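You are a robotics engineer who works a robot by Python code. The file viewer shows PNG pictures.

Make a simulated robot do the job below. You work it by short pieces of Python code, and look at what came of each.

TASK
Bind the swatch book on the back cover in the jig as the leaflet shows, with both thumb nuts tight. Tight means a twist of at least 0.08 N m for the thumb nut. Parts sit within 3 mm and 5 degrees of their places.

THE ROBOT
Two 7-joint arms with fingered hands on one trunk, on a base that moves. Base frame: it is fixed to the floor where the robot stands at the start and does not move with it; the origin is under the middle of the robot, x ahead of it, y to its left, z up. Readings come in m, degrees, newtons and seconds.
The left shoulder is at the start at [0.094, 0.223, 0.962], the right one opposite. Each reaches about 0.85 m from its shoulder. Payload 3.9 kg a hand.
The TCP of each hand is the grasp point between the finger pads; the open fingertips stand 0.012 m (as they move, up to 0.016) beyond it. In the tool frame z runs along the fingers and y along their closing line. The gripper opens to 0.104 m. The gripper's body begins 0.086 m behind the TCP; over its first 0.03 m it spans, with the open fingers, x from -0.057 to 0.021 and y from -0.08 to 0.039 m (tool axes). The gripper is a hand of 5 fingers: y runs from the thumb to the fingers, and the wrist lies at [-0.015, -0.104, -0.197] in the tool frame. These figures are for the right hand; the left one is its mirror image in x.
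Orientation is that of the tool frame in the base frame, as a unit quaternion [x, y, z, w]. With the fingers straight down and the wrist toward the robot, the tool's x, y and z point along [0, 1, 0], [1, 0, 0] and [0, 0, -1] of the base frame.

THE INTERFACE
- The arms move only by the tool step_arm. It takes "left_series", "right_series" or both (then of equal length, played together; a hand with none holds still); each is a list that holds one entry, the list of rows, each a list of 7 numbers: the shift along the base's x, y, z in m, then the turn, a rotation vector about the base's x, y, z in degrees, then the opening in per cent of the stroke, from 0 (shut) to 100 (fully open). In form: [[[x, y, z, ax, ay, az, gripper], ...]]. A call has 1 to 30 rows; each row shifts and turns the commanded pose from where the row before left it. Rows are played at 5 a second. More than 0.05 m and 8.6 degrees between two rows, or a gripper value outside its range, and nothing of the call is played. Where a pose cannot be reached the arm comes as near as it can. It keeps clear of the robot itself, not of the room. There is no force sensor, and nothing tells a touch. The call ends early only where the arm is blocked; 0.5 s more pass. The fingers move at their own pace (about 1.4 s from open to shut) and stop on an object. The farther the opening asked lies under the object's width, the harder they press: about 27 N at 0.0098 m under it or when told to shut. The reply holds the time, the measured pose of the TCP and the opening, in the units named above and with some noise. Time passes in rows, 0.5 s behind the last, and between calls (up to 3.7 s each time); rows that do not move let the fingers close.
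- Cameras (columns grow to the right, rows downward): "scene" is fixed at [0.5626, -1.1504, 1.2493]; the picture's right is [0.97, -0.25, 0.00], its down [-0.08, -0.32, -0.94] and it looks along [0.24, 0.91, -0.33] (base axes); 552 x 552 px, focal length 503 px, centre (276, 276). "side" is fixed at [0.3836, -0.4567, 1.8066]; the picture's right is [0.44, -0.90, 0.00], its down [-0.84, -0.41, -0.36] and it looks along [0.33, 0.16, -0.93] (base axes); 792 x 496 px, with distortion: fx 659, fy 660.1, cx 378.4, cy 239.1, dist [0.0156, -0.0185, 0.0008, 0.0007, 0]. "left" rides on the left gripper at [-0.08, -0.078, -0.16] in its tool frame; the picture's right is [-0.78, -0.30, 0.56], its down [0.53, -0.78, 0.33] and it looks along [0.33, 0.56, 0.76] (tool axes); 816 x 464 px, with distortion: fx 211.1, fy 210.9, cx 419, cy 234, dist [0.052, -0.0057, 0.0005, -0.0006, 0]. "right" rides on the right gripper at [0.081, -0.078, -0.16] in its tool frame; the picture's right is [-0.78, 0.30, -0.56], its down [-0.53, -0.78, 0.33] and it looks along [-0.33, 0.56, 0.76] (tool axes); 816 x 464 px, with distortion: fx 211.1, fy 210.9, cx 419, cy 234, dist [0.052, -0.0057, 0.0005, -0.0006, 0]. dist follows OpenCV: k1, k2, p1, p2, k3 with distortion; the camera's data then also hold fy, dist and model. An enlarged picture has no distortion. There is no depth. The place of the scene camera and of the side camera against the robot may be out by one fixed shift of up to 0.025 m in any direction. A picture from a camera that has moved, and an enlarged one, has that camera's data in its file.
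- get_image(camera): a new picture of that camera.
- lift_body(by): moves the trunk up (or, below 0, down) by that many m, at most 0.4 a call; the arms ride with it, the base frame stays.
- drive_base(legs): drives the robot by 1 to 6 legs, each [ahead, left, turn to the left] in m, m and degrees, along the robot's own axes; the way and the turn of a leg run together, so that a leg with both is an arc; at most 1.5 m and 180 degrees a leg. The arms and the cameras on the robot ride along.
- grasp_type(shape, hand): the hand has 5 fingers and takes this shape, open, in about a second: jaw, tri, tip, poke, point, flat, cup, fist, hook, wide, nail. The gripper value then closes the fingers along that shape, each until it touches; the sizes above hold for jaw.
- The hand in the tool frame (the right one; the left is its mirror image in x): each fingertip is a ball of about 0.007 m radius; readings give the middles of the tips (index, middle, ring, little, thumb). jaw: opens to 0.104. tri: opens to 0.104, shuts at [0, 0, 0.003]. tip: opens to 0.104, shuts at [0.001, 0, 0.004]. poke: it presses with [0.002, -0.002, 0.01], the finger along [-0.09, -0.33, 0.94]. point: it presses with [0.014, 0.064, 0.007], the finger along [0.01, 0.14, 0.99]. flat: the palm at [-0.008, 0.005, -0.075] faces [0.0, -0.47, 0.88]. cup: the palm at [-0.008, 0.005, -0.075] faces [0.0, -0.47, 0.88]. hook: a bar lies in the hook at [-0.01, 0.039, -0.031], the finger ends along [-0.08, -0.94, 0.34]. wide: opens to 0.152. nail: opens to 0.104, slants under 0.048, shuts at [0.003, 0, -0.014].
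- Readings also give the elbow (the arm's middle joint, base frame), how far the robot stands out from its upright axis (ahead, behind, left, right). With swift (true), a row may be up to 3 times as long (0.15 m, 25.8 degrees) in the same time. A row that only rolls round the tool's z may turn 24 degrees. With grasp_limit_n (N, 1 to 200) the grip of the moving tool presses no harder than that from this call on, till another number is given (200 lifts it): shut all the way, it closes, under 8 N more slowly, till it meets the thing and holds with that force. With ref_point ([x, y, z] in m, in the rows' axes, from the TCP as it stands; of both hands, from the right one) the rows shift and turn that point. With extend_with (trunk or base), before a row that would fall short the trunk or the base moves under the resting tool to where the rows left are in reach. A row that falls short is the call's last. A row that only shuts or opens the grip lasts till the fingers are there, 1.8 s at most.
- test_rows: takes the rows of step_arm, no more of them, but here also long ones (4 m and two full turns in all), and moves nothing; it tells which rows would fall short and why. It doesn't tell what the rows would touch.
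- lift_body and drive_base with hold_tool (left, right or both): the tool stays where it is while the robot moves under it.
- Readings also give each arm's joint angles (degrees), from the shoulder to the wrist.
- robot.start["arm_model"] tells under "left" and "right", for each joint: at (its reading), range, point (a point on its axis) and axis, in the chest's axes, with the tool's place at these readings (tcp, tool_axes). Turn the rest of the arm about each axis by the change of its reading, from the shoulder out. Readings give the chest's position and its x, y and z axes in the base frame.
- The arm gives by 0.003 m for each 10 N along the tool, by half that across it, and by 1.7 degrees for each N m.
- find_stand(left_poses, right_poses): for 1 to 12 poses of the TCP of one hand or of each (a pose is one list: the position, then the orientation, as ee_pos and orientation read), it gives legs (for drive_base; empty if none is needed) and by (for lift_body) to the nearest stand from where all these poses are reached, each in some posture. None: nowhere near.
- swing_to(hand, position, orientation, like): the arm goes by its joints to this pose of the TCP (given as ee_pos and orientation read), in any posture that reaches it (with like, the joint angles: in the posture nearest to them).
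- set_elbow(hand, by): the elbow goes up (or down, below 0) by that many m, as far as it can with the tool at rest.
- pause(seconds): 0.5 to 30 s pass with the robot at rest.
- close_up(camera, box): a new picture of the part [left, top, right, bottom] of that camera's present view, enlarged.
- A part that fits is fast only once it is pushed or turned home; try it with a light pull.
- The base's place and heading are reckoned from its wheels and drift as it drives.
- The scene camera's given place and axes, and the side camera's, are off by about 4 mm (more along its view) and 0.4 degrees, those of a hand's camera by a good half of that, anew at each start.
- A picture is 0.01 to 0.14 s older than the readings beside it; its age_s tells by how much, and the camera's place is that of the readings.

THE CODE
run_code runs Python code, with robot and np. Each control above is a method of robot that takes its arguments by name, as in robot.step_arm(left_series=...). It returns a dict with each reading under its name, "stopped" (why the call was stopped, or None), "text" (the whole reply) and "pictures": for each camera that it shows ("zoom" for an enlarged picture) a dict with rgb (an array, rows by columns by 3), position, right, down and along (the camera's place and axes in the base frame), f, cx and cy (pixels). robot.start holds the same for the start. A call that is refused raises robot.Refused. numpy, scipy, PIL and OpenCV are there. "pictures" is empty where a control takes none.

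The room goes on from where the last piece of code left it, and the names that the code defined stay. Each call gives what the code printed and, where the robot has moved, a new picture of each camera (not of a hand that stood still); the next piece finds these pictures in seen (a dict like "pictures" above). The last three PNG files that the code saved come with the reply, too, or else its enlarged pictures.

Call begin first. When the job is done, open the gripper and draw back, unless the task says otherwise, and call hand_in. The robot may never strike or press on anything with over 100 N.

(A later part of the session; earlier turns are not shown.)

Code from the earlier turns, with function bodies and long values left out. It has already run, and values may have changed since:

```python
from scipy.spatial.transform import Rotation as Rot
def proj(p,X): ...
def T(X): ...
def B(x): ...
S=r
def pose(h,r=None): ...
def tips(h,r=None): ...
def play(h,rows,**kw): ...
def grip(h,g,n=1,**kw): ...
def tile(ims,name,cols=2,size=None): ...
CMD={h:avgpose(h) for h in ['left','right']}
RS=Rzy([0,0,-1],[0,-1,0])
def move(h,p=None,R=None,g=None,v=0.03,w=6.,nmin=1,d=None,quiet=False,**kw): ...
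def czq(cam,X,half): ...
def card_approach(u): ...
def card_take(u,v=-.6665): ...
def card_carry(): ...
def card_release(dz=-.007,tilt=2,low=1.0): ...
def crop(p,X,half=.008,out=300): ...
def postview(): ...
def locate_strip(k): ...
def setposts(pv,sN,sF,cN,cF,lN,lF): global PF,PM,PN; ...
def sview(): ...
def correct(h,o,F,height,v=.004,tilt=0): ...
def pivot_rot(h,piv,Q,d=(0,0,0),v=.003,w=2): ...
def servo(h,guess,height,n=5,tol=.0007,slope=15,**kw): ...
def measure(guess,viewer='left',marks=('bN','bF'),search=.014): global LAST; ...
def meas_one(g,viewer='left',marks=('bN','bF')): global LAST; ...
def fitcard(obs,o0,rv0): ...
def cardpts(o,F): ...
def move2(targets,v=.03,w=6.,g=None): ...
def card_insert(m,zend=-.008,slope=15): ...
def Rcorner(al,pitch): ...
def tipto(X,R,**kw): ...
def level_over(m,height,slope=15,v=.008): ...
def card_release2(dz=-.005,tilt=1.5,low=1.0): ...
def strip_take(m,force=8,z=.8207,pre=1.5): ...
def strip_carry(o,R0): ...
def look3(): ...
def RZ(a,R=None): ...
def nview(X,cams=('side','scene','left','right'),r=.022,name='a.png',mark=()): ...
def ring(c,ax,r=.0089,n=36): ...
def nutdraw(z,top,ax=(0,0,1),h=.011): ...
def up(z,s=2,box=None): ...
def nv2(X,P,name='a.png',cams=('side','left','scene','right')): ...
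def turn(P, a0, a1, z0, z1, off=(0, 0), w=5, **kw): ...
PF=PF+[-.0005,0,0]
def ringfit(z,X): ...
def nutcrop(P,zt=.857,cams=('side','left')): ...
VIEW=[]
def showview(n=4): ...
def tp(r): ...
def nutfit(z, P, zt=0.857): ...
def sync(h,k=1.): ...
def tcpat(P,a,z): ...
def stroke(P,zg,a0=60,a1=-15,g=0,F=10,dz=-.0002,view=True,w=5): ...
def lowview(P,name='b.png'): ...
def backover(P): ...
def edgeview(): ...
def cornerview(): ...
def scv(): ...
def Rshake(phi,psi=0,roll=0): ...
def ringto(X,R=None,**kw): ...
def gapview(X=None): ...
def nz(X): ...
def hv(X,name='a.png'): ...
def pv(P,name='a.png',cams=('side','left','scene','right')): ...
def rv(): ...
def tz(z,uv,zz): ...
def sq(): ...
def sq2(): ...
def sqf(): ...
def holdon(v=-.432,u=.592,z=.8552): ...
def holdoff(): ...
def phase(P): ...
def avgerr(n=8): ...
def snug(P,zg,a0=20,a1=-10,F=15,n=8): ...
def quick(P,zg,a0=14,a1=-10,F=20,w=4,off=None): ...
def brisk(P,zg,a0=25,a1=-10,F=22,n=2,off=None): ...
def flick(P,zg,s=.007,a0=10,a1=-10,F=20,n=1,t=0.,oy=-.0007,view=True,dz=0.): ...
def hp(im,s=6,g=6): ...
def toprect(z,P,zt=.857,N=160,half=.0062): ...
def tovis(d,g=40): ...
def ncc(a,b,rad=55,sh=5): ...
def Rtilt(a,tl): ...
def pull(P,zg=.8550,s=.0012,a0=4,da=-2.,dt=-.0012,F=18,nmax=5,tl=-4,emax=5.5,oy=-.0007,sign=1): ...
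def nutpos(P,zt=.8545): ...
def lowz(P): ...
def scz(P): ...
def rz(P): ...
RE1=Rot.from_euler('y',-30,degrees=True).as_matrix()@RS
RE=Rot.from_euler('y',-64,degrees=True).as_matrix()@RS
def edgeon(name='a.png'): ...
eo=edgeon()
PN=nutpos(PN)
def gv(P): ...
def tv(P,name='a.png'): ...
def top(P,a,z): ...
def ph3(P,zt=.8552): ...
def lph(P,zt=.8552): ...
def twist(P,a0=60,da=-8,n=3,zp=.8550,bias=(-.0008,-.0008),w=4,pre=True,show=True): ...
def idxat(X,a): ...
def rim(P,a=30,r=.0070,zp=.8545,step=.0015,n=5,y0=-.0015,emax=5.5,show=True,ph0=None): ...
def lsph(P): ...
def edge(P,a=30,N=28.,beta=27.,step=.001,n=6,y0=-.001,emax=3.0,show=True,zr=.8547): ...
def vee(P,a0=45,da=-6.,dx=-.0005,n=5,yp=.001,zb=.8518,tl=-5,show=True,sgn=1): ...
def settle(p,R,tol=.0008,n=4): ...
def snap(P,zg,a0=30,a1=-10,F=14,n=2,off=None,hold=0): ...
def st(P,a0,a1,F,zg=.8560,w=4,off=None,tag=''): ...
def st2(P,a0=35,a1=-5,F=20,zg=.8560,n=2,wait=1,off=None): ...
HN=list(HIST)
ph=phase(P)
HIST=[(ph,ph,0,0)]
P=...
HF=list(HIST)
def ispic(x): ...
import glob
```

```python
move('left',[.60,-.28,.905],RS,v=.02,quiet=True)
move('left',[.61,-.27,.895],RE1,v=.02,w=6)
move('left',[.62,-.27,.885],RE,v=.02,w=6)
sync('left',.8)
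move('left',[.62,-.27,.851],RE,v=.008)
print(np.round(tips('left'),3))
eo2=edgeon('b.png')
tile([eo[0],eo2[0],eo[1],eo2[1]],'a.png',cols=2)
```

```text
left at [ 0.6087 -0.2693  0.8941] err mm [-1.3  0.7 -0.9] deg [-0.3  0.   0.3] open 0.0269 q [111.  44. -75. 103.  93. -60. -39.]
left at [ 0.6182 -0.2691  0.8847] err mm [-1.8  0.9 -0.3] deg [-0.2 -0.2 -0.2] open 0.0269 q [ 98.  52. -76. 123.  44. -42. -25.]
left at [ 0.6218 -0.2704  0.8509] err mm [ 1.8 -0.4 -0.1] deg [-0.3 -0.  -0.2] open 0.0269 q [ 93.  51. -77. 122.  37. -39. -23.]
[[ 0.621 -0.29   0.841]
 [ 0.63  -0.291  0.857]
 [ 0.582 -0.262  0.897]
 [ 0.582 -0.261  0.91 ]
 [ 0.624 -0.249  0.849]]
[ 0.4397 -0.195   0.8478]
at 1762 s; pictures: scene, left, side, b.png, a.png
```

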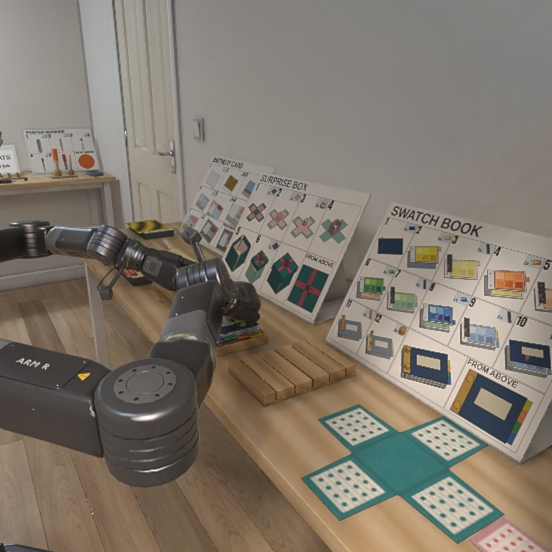

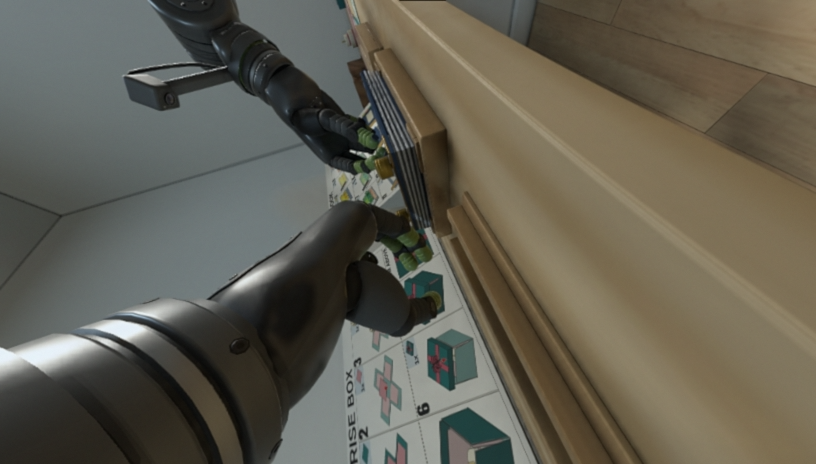

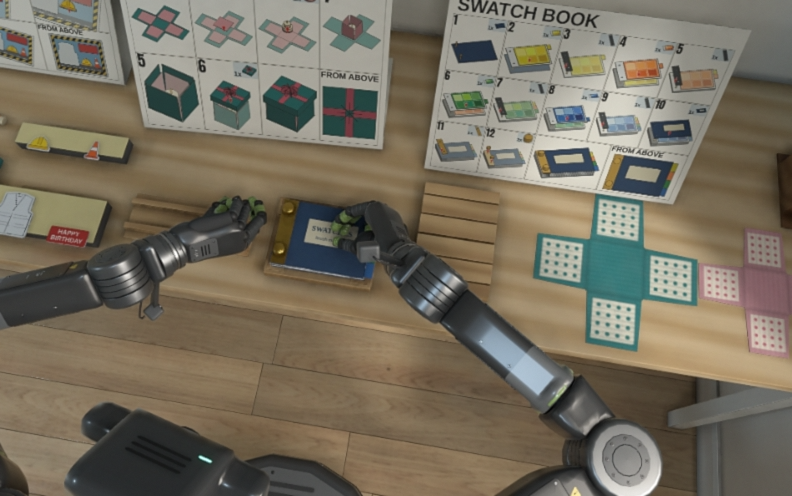

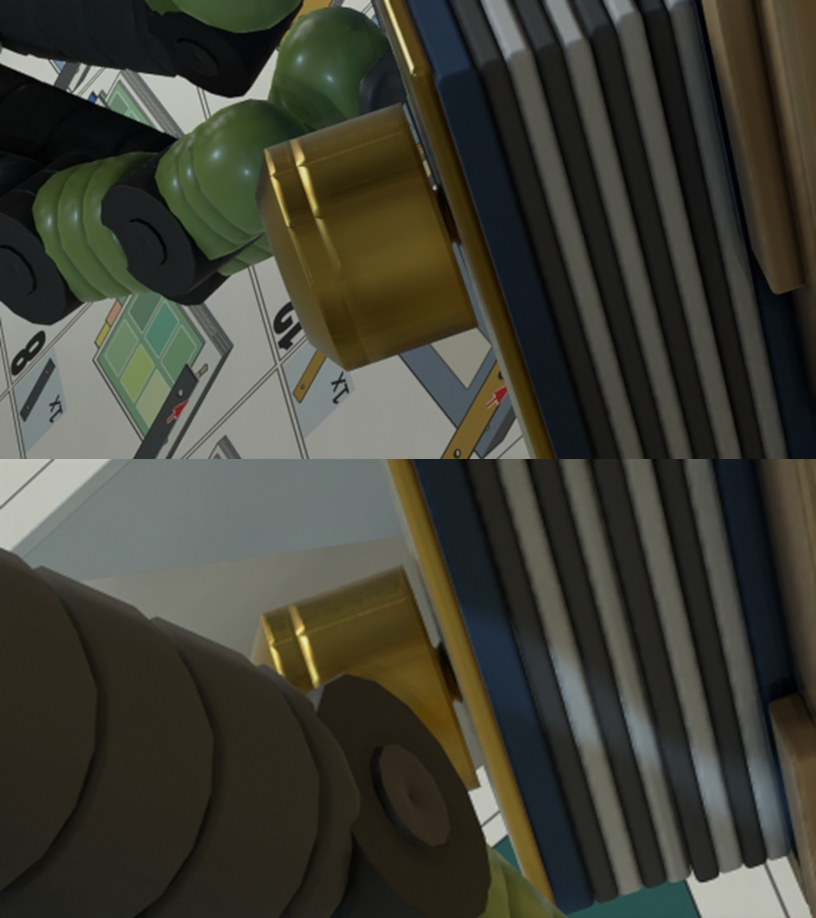

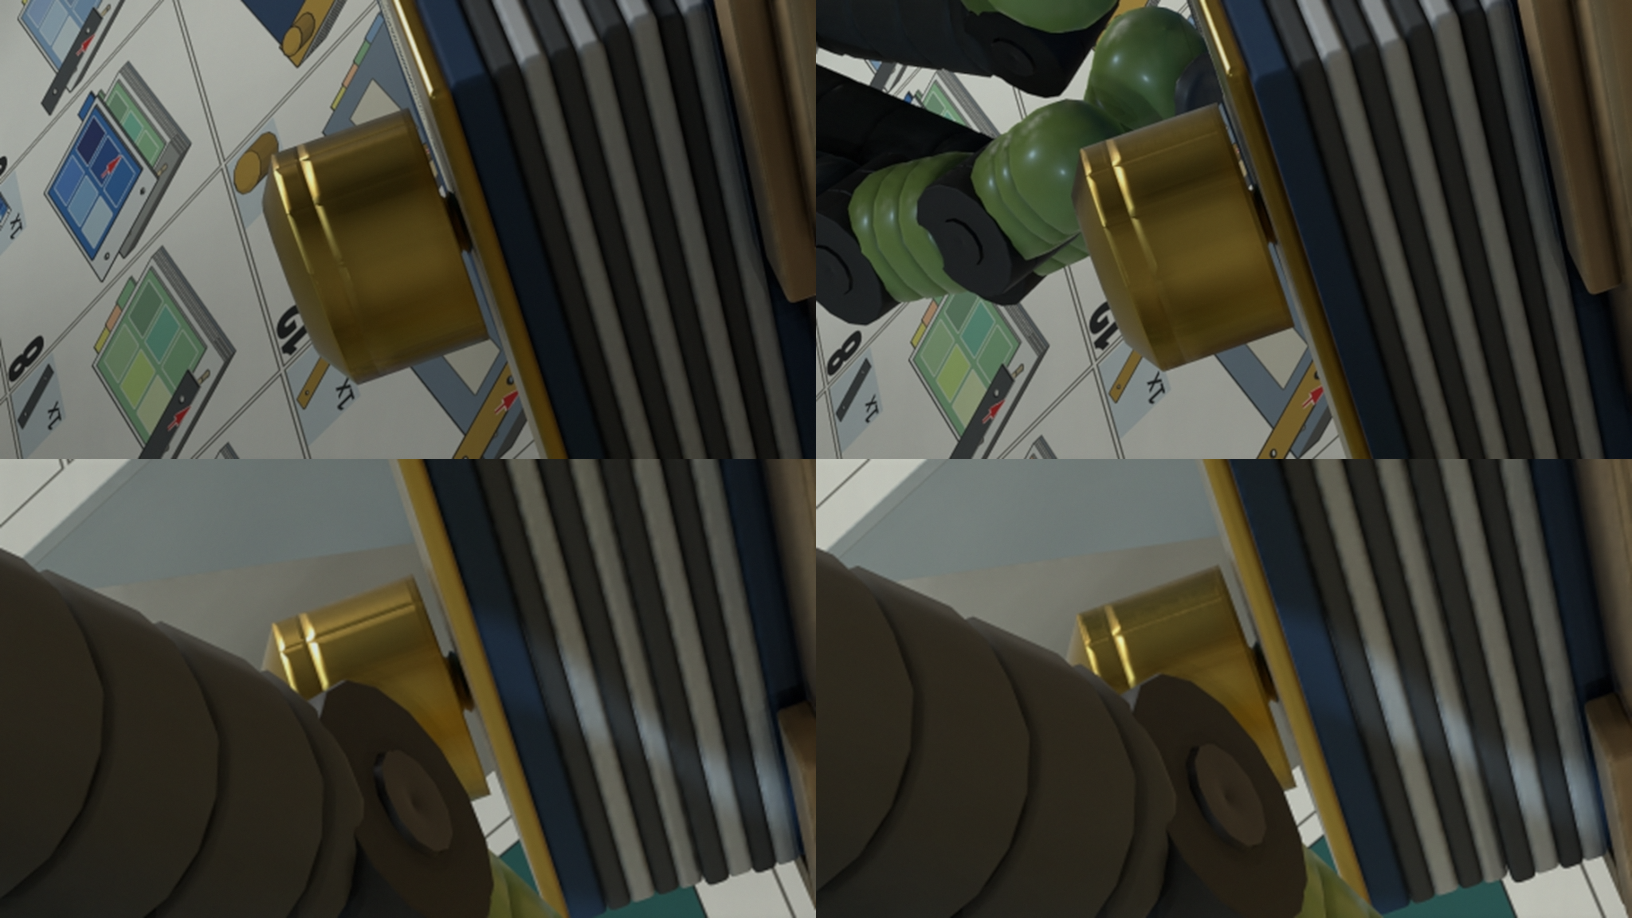

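```python
from scipy.ndimage import map_coordinates, gaussian_filter1d
def rect(z,P,s=np.arange(-.012,.012,.00005),zz=np.arange(.860,.815,-.00005)):
    C=T(z['position']); d=np.array([P[0]-C[0],P[1]-C[1],0]); d/=np.linalg.norm(d); e=np.array([d[1],-d[0],0])
    Sg,Zg=np.meshgrid(s,zz); X=np.stack([P[0]+Sg*e[0],P[1]+Sg*e[1],Zg],-1).reshape(-1,3)
    uv=proj(z,B(X)); im=np.stack([map_coordinates(z['rgb'][...,c].astype(float),[uv[:,1],uv[:,0]],order=1) for c in range(3)],-1).reshape(len(zz),len(s),3)
    return im,s,zz
R_=[rect(eo[0],PN)[0],rect(eo2[0],PN)[0],rect(eo[1],PF)[0],rect(eo2[1],PF)[0]]
from PIL import Image
Image.fromarray(np.clip(np.concatenate(R_,1)*1.6,0,255).astype(np.uint8)).save('a.png')
```

```text
at 1762 s; pictures: a.png
```

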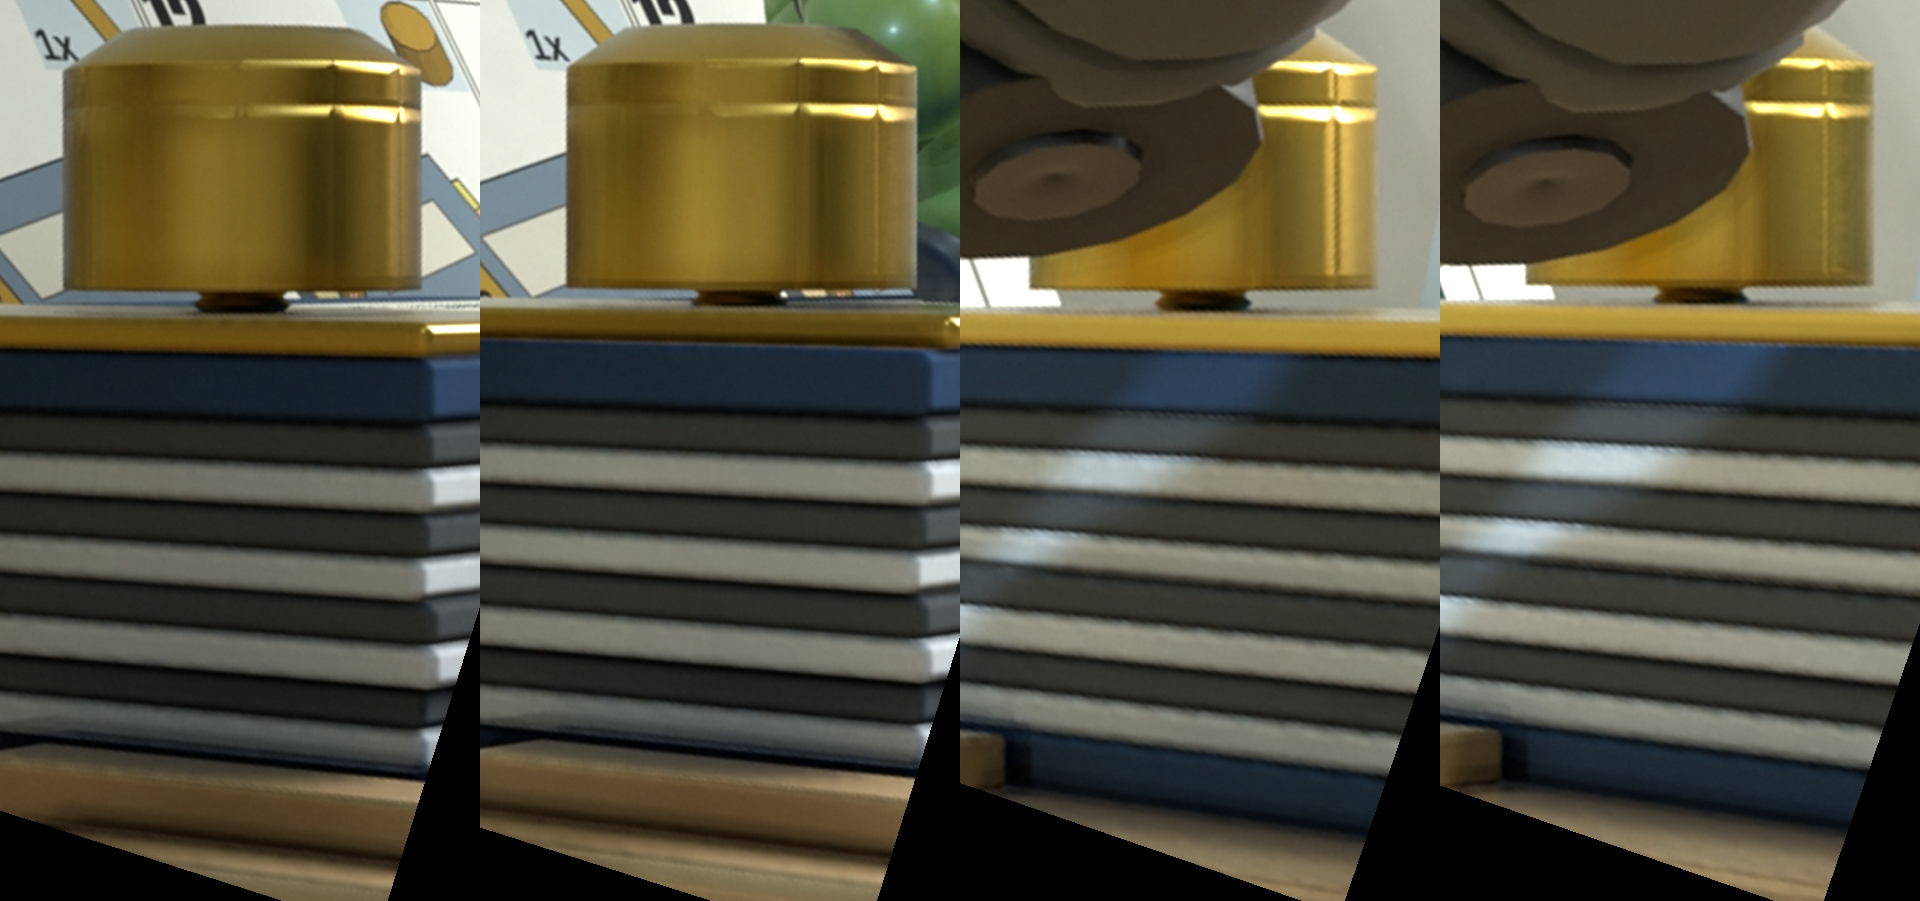

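```python
move('left',[.62,-.27,.888],RE,v=.01,quiet=True)
move('left',[.61,-.27,.897],RE1,v=.02,w=6,quiet=True)
move('left',[.60,-.28,.905],RS,v=.02,quiet=True)
P=np.array([.6258,-.3485,.851])
move('left',tcpat(P,0,.885),RZ(0),v=.015)
HIST=list(HF)
for i in range(3):
    st2(P,40,-4,F=21,zg=.8557,wait=2,off=(-.0004,-.0005))
    P=nutpos(P); print(P)
showview(4)
```

```text
left at [ 0.6267 -0.3506  0.886 ] err mm [ 0.9 -1.4  1. ] deg [0.  0.  0.1] open 0.0269 q [113.  19. -78.  65. 114. -78. -42.]
F=21 stroke +44: phase 27.0 d +0.0 total 27.0
   pre [ 0.4  0.6 -0.4] shut (0.009, [[-8.2, 7.9, 3.4], [8.5, 11.4, 3.2], [-0.3, -9.1, 0.8]]) [ 0.5 -0.2  0.4] 
   end  (0.0204, [[-8.8, 18.5, 4.0], [8.8, 18.3, 4.0], [-3.9, -18.2, 2.7]]) [-1.5  0.8  1.9]
[ 0.6258 -0.3485  0.851 ]
F=21 stroke +44: phase 27.0 d +0.0 total 27.0
   pre [-0.7  0.5 -0.2] shut (0.0094, [[-10.3, 10.1, 3.7], [8.7, 11.9, 1.9], [1.2, -9.2, 1.1]]) [ 0.  -1.3  0.5] 
   end  (0.0276, [[-8.4, 20.5, 3.7], [8.4, 20.9, 3.6], [0.4, -21.5, 3.2]]) [ 1.4 -1.7  0.5]
[ 0.6258 -0.3485  0.851 ]
F=21 stroke +44: phase 1.0 d +4.0 total 31.0
   pre [ 0.3 -0.6 -0.1] shut (0.0046, [[-11.5, 7.9, 4.5], [8.2, 2.3, -0.3], [2.3, 4.2, -3.9]]) [ 4.8  0.2 -0.9] 
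   end  (0.0193, [[-8.2, 18.8, 3.6], [8.5, 14.0, 1.6], [-2.4, 0.0, -3.5]]) [-1.5  7.6 -6.5]
[ 0.6263 -0.3475  0.851 ]
at 1797 s; pictures: scene, left, side, a.png
```

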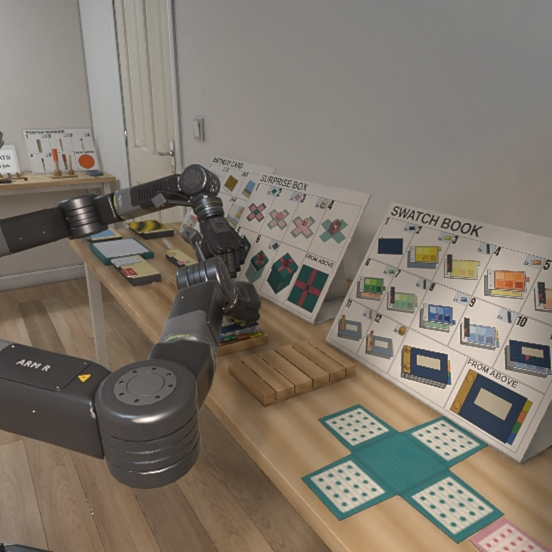

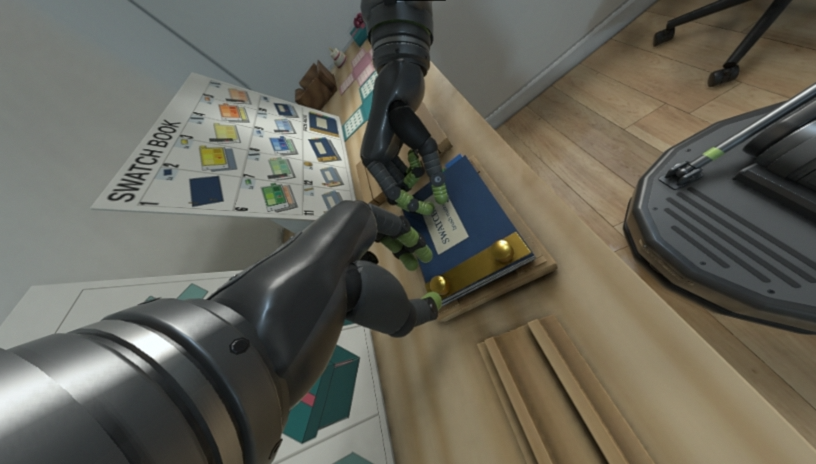

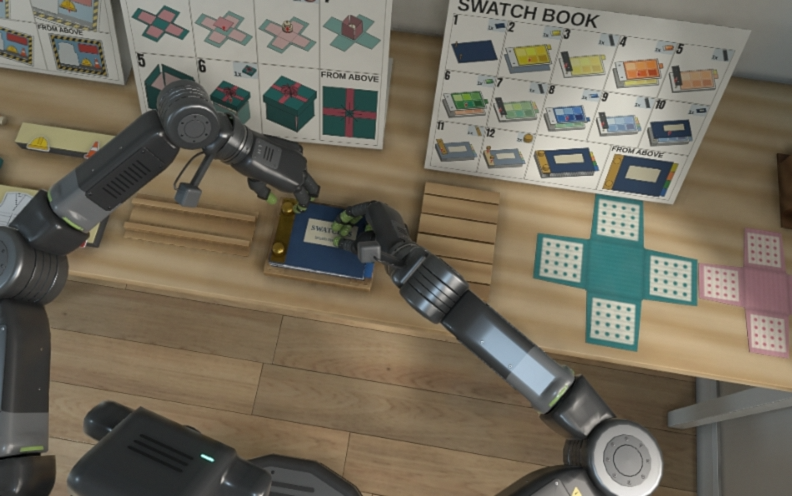

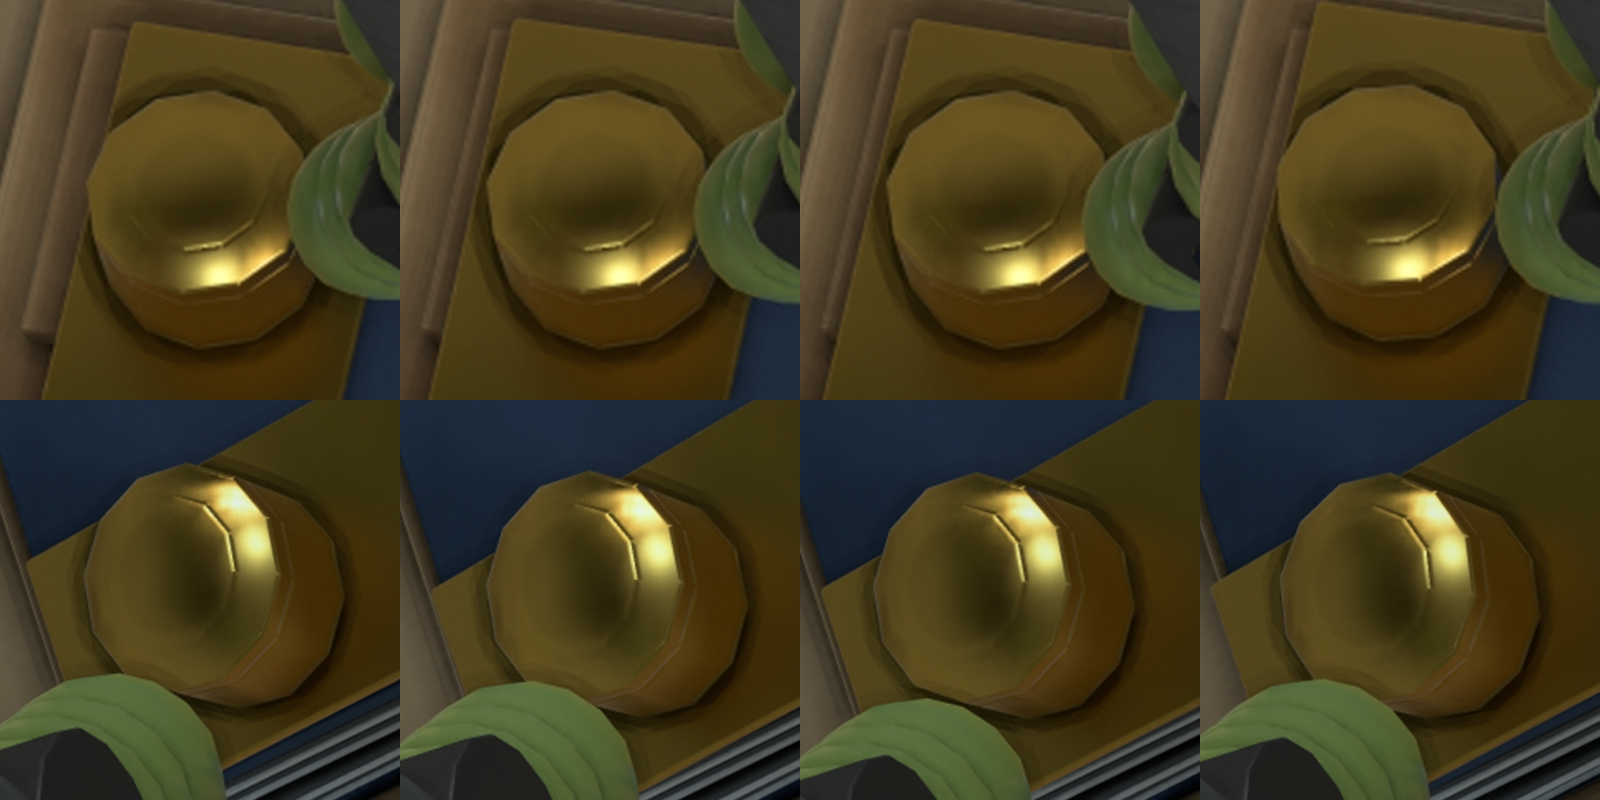

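```python
print(np.round(pose('left')[0]-CMD['left'][0],4), np.round(np.array(S['left_fingertips'])*1000,1).tolist())
d=st(P,12,-10,14,zg=.8562,w=4,off=(-.0003,-.0006))
P=nutpos(P); print(P)
showview(3)
```

```text
[ 0.0004 -0.0009 -0.0001] [[-8.9, 20.2, 3.4], [9.4, 21.5, 3.3], [24.6, -7.3, -55.8], [36.0, -9.3, -62.4], [0.2, -21.8, 2.9]]
F=14 stroke +22: phase 1.0 d +0.0 total 31.0
   shut (0.0091, [[-9.3, 10.2, 4.7], [8.6, 11.4, 4.4], [-0.2, -13.2, 1.9]]) [-0.  -0.2 -0.2] 
   end  (0.0071, [[-8.7, 7.7, 3.9], [9.8, 8.8, 4.3], [-3.1, -9.1, 2.1]]) [ 1.5 -1.6  0. ]
[ 0.6258 -0.3477  0.851 ]
at 1808 s; pictures: scene, side, a.png
```

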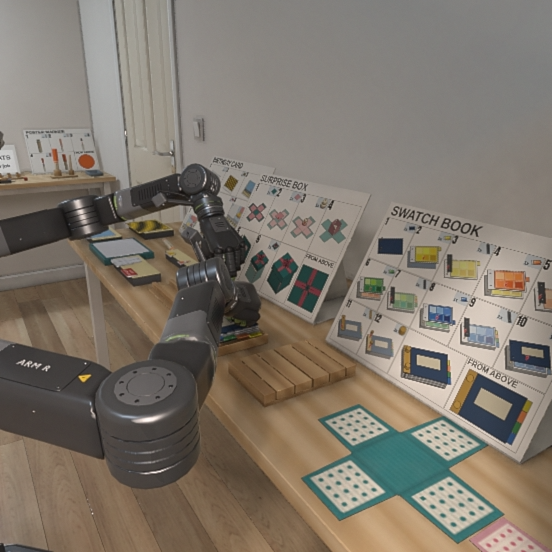

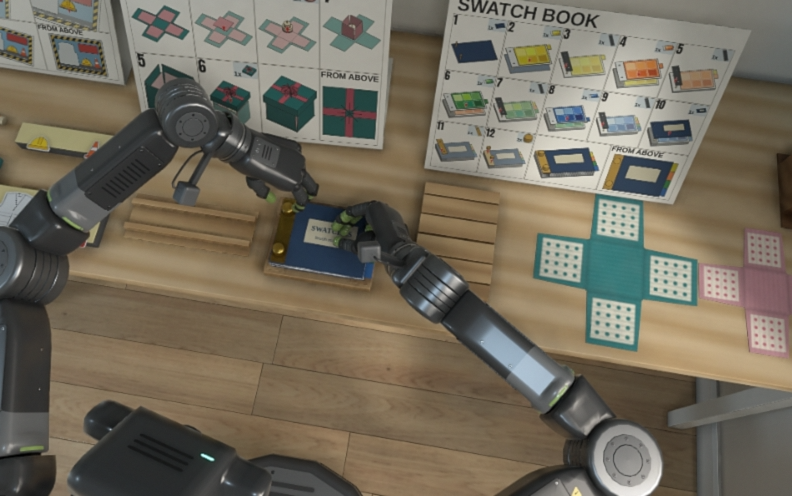

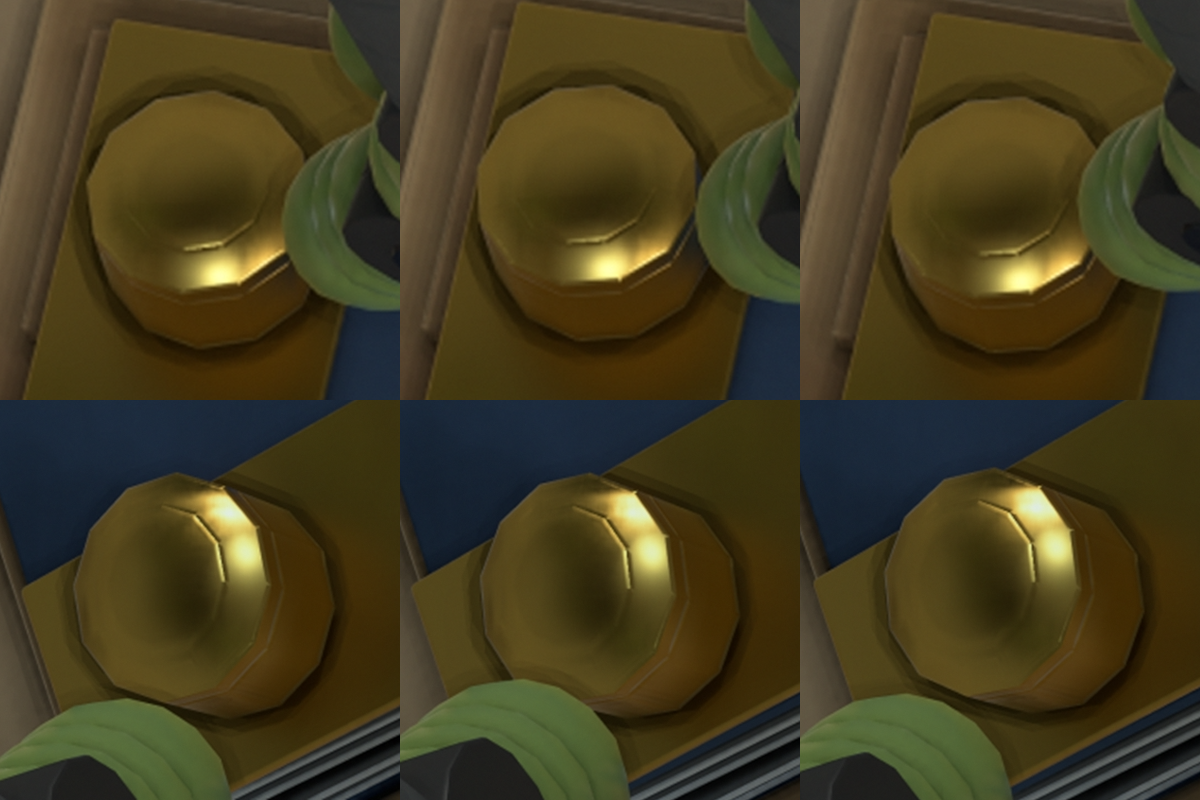

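```python
d=st(P,45,-10,11,zg=.8565,w=6,off=(-.0005,-.0006))
P=nutpos(P); print(P)
st2(P,38,-4,F=19,zg=.8560,wait=1,off=(-.0006,-.0005))
P=nutpos(P); print(P)
showview(3)
```

```text
F=11 stroke +55: phase 1.0 d +0.0 total 31.0
   shut (0.0056, [[-8.5, 6.9, 4.3], [8.8, 10.9, 3.4], [0.2, -11.4, 2.8]]) [ 0.2  0.7 -0.2] 
   end  (0.0028, [[-9.9, 9.3, 5.2], [10.0, 7.6, 3.2], [-4.2, -6.8, 1.8]]) [ 3.  -2.6  1.3]
[ 0.6258 -0.3483  0.851 ]
F=19 stroke +42: phase 2.0 d +1.0 total 32.0
   pre [ 0.1  1.7 -0.3] shut (0.0103, [[-8.2, 11.2, 4.6], [10.0, 13.5, 3.1], [-0.6, -9.0, 1.8]]) [ 0.1 -1.7  0. ] 
   end  (0.027, [[-9.8, 21.2, 3.9], [9.6, 20.7, 4.0], [-1.0, -20.9, 3.3]]) [-0.5 -2.4  0.8]
[ 0.6258 -0.3485  0.851 ]
at 1831 s; pictures: scene, side, a.png
```

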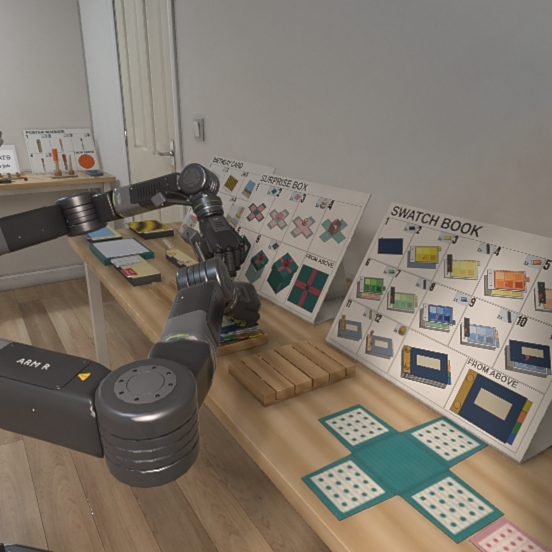

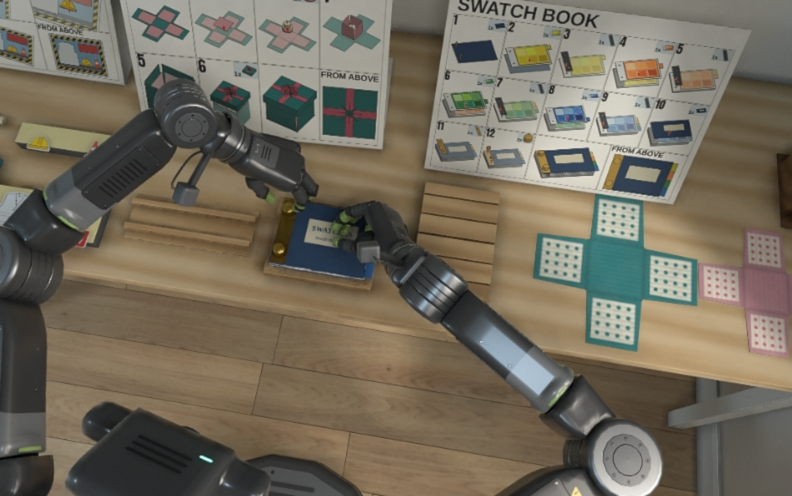

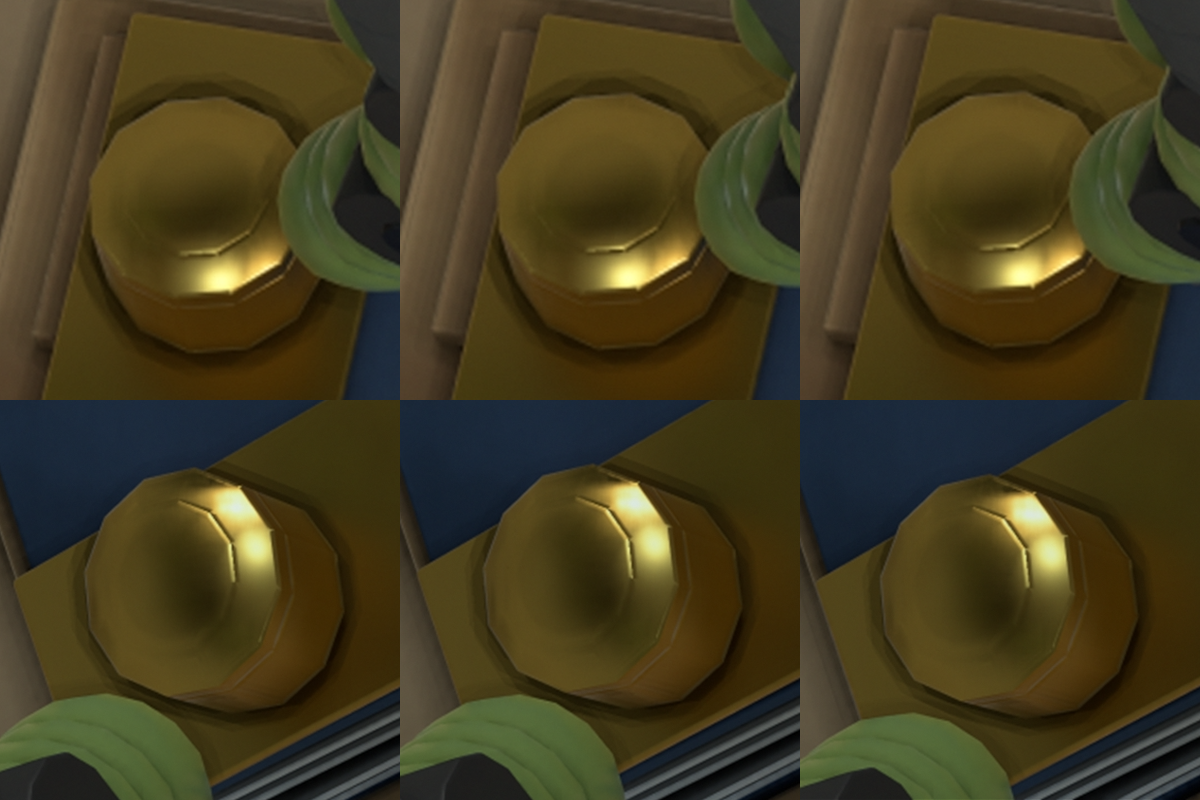

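```python
HF=list(HIST); HIST=list(HN)
P=np.array([.5561,-.3482,.851])
move('left',tcpat(P,0,.885),RZ(0),v=.015,quiet=True)
VIEW.append(nutcrop(P)); P=nutpos(P); print(phase(P),P)
for i in range(2):
    st2(P,40,-4,F=20,zg=.8560,wait=1,off=(-.0005,-.0005))
    P=nutpos(P); print(P)
showview(3)
```

```text
5.499999999999999 [ 0.5561 -0.3482  0.851 ]
F=20 stroke +44: phase 5.0 d +0.0 total 65.0
   pre [-0.2  1.   0.2] shut (0.0103, [[-9.1, 9.7, 4.5], [8.2, 11.0, 2.9], [-0.2, -10.8, 2.9]]) [ 0.1 -0.7  0.3] 
   end  (0.0275, [[-9.3, 20.8, 3.8], [8.4, 20.3, 3.9], [0.4, -20.8, 3.2]]) [ 0.  -0.8 -0.3]
[ 0.5561 -0.3482  0.851 ]
F=20 stroke +44: phase 8.5 d +3.5 total 68.5
   pre [-0.6 -0.5  0.2] shut (0.0102, [[-7.7, 8.3, 2.8], [9.1, 10.3, 2.4], [-1.1, -12.0, 1.9]]) [-1.1 -0.3 -0.4] 
   end  (0.0265, [[-9.3, 20.0, 4.3], [8.7, 19.9, 2.9], [-1.8, -20.3, 3.2]]) [-1.   0.7 -0.6]
[ 0.5561 -0.3482  0.851 ]
at 1851 s; pictures: scene, left, side, a.png
```

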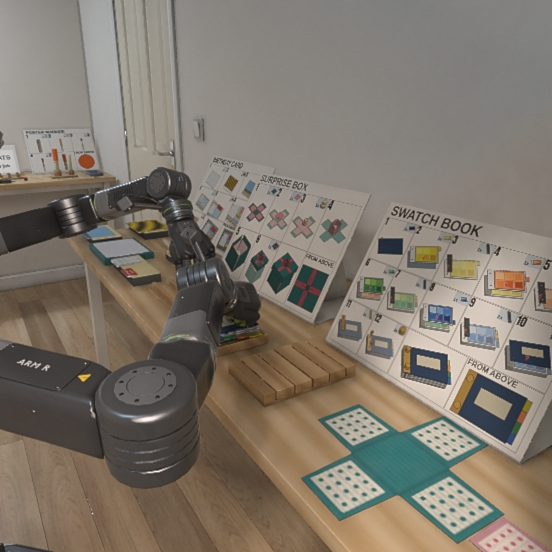

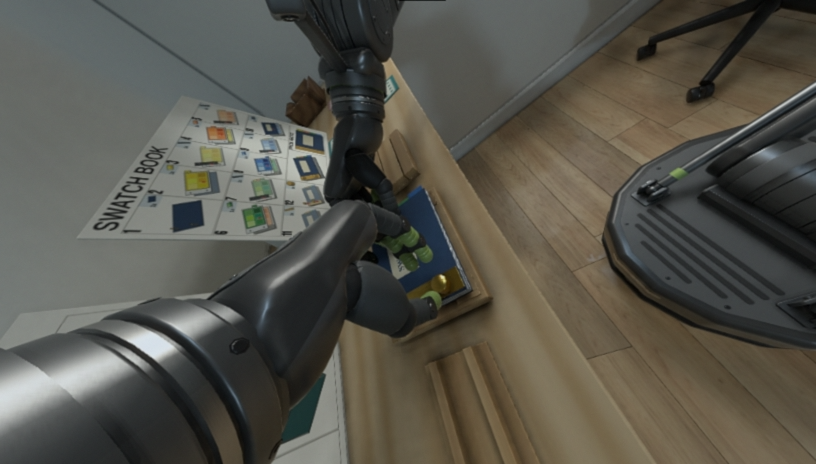

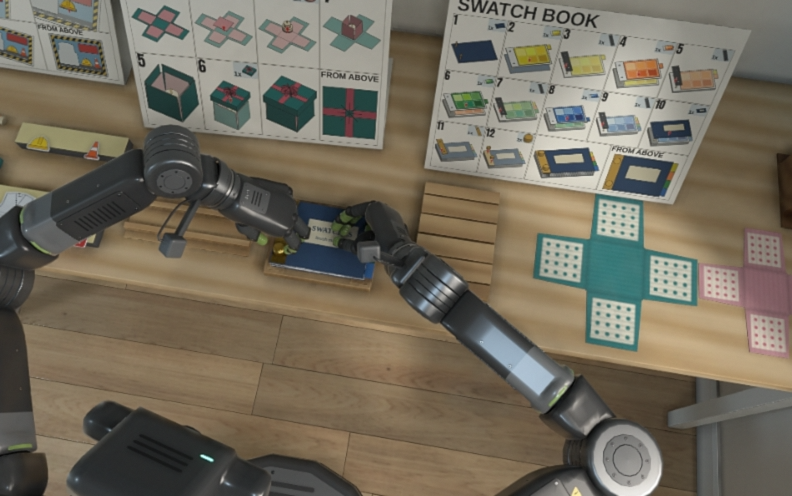

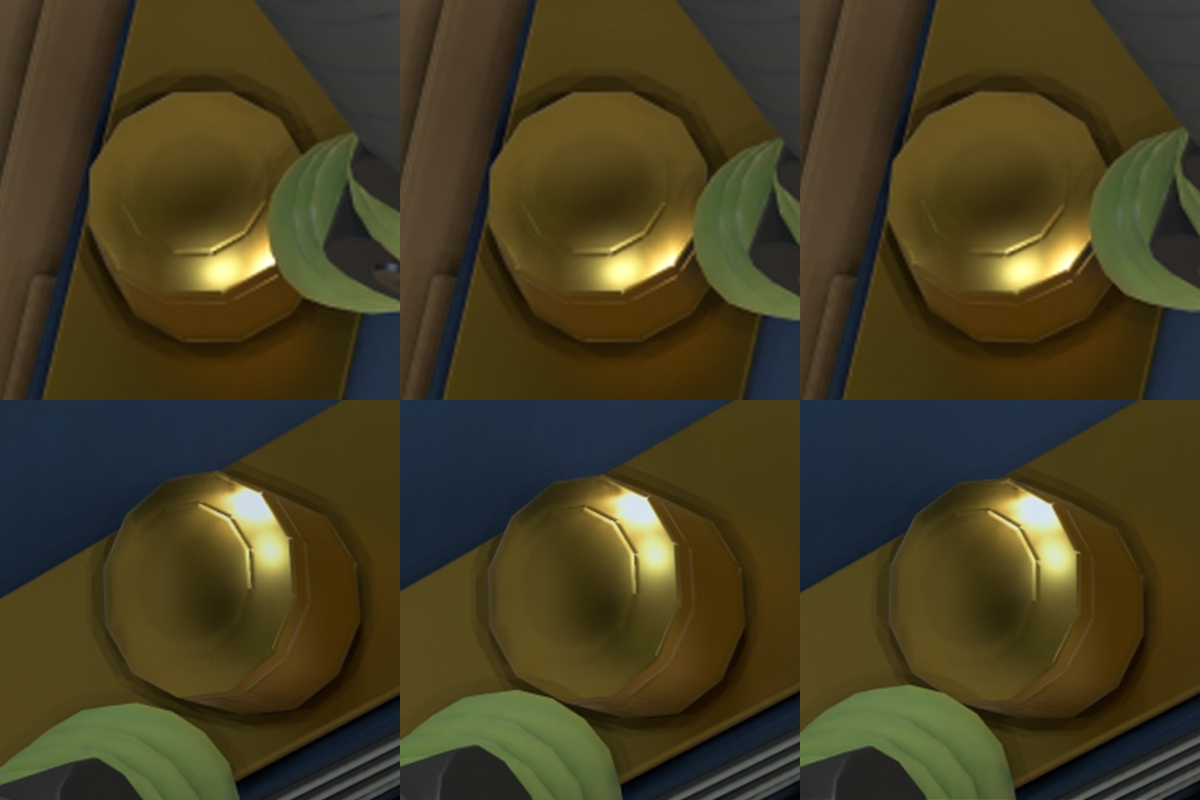

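```python
def st3(P,a0=42,a1=-4,F=20,zg=.8560,n=2,off=(-.001,-.0005),extra=0):
    at=lambda a: np.array([P[0],P[1],zg])+Rot.from_euler('z',a,degrees=True).apply([off[0],off[1],0])
    move('left',at(a0)+[0,0,.014],RZ(a0),v=.006,w=8,quiet=True)
    sync('left',.8)
    move('left',at(a0),RZ(a0),v=.005,quiet=True); e=settle(at(a0),RZ(a0),n=4)
    r=grip('left',0,1+extra,grasp_limit_n=F); f=np.array(r['left_fingertips'])[[0,1,4]]*1000; e1=RZ(a0).T@(pose('left')[0]-at(a0))*1000
    bad=f[2,1]>-6 or f[:2,1].min()<4
    if bad:
        grip('left',26,2); CMD['left']=(at(a0),RZ(a0))
    else:
        rows=[[0,0,0,0,0,(a1-a0)/n,0.]]*n+[[0,0,0,0,0,-4.,0.],[0,0,0,0,0,-3.,26.],[0,0,0,0,0,0,26.]]
        r=play('left',rows,swift=True); CMD['left']=(at(a0),RZ(a1-7))
    g=np.array(S['left_fingertips'])[[0,1,4]]*1000; e2=RZ(a1).T@(pose('left')[0]-at(a0))*1000
    move('left',d=[0,0,.012],v=.006,quiet=True)
    move('left',tcpat(P,0,.885),RZ(0),v=.008,w=8,quiet=True)
    VIEW.append(nutcrop(P)); ph=phase(P)
    d=(ph-HIST[-1][0]+15-3)%30-15+3
    HIST.append((ph,HIST[-1][1]+d,F,a0-a1))
    print(f'F={F} {a0-a1:+g}{" BAD" if bad else ""}: ph {ph:.1f} d {d:+.1f} tot {HIST[-1][1]:.1f} | shut',np.round(f[:,:2],1).tolist(),np.round(e1,1),'| end thumb',np.round(g[2,:2],1),np.round(e2,1))
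    return d,bad or np.abs(e2).max()>4
for i in range(5):
    d,bad=st3(P)
    P=nutpos(P)
    if bad or d<-3: break
print(P); showview(4)
```

```text
F=20 +46: ph 8.5 d +0.0 tot 68.5 | shut [[-9.2, 9.0], [7.3, 10.2], [-0.9, -13.7]] [-0.1 -0.1  0.8] | end thumb [ -5.1 -18.6] [-1.7  1.3 -1.1]
F=20 +46: ph 9.0 d +0.5 tot 69.0 | shut [[-7.7, 10.0], [8.7, 11.8], [0.0, -11.0]] [-0.2 -0.3  0.2] | end thumb [ -0.7 -21.2] [ 2.  -1.3  3. ]
F=20 +46: ph 9.0 d +0.0 tot 69.0 | shut [[-8.6, 10.8], [9.4, 11.3], [0.1, -11.1]] [ 0.2 -0.3 -0.5] | end thumb [ -4.  -15.8] [-1.2  0.3 -1.4]
F=20 +46: ph 10.5 d +1.5 tot 70.5 | shut [[-8.2, 9.2], [10.0, 12.2], [-1.0, -9.7]] [-1.  -2.5 -1.4] | end thumb [  0.3 -20.9] [-0.8 -2.4 -0.4]
F=20 +46: ph 9.0 d -1.5 tot 69.0 | shut [[-7.9, 7.1], [9.2, 11.0], [-2.3, -10.8]] [0.7 0.1 0.2] | end thumb [ -2.8 -16.7] [ 0.2 -0.3  0.1]
[ 0.5561 -0.3482  0.851 ]
at 1898 s; pictures: scene, side, a.png
```

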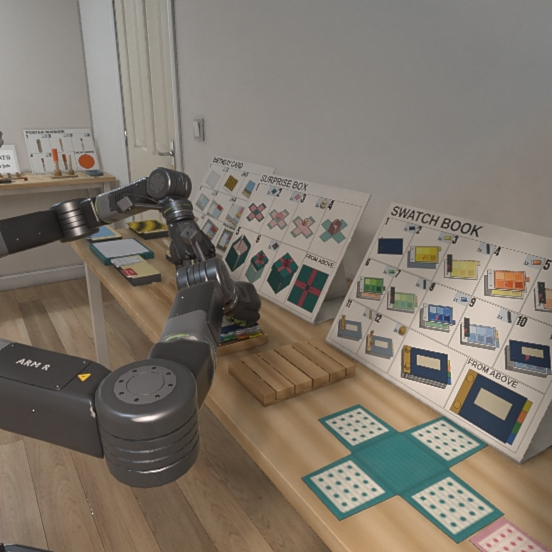

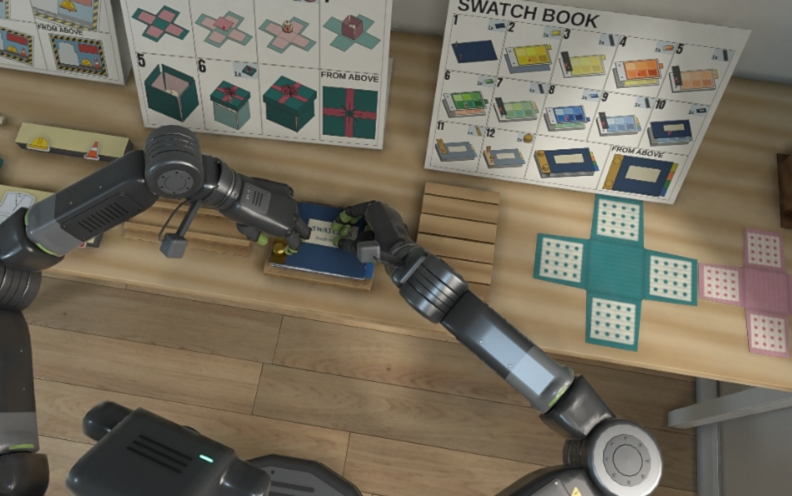

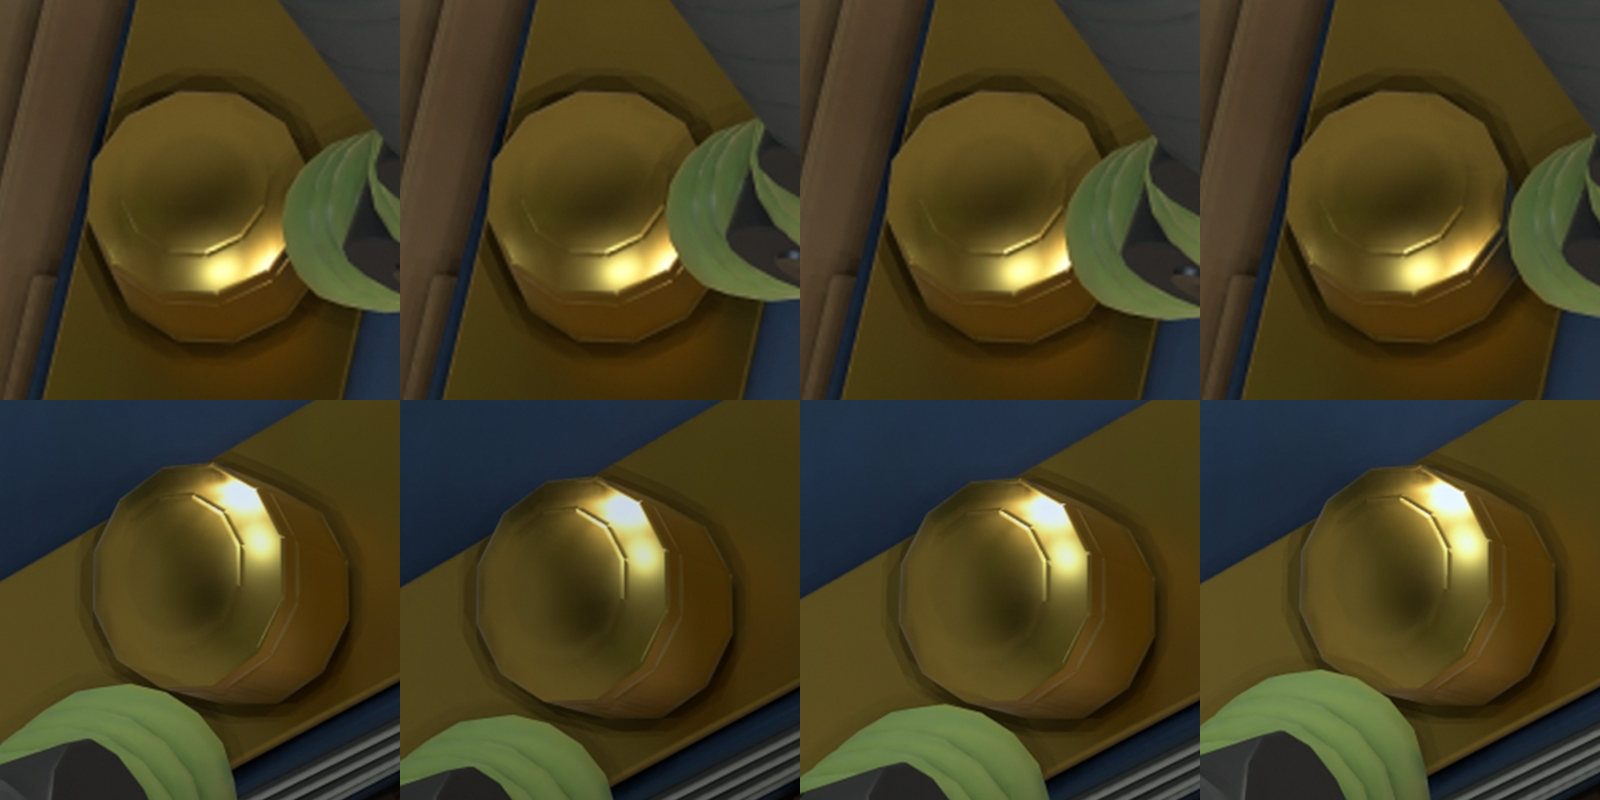

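```python
HN=list(HIST); HIST=list(HF)
P=np.array([.6258,-.3485,.851])
move('left',tcpat(P,0,.885),RZ(0),v=.015,quiet=True)
VIEW.append(nutcrop(P)); P=nutpos(P); print(phase(P),P)
for i in range(5):
    d,bad=st3(P,off=(-.0008,-.0005))
    P=nutpos(P)
    if bad or d<-3: break
print(P); showview(4)
```

```text
2.0000000000000004 [ 0.6258 -0.3485  0.851 ]
F=20 +46: ph 3.5 d +1.5 tot 33.5 | shut [[-9.2, 9.6], [9.1, 12.2], [0.3, -12.6]] [-0.2 -0.8  1.4] | end thumb [ -0.8 -21.4] [-0.7  0.7  1.5]
F=20 +46: ph 2.0 d -1.5 tot 32.0 | shut [[-8.8, 8.6], [9.2, 12.1], [0.9, -12.4]] [-0.3  0.6 -0.8] | end thumb [-1.1 -9. ] [ 1.2  5.5 -6.5]
[ 0.6258 -0.3483  0.851 ]
at 1919 s; pictures: scene, left, side, a.png
```

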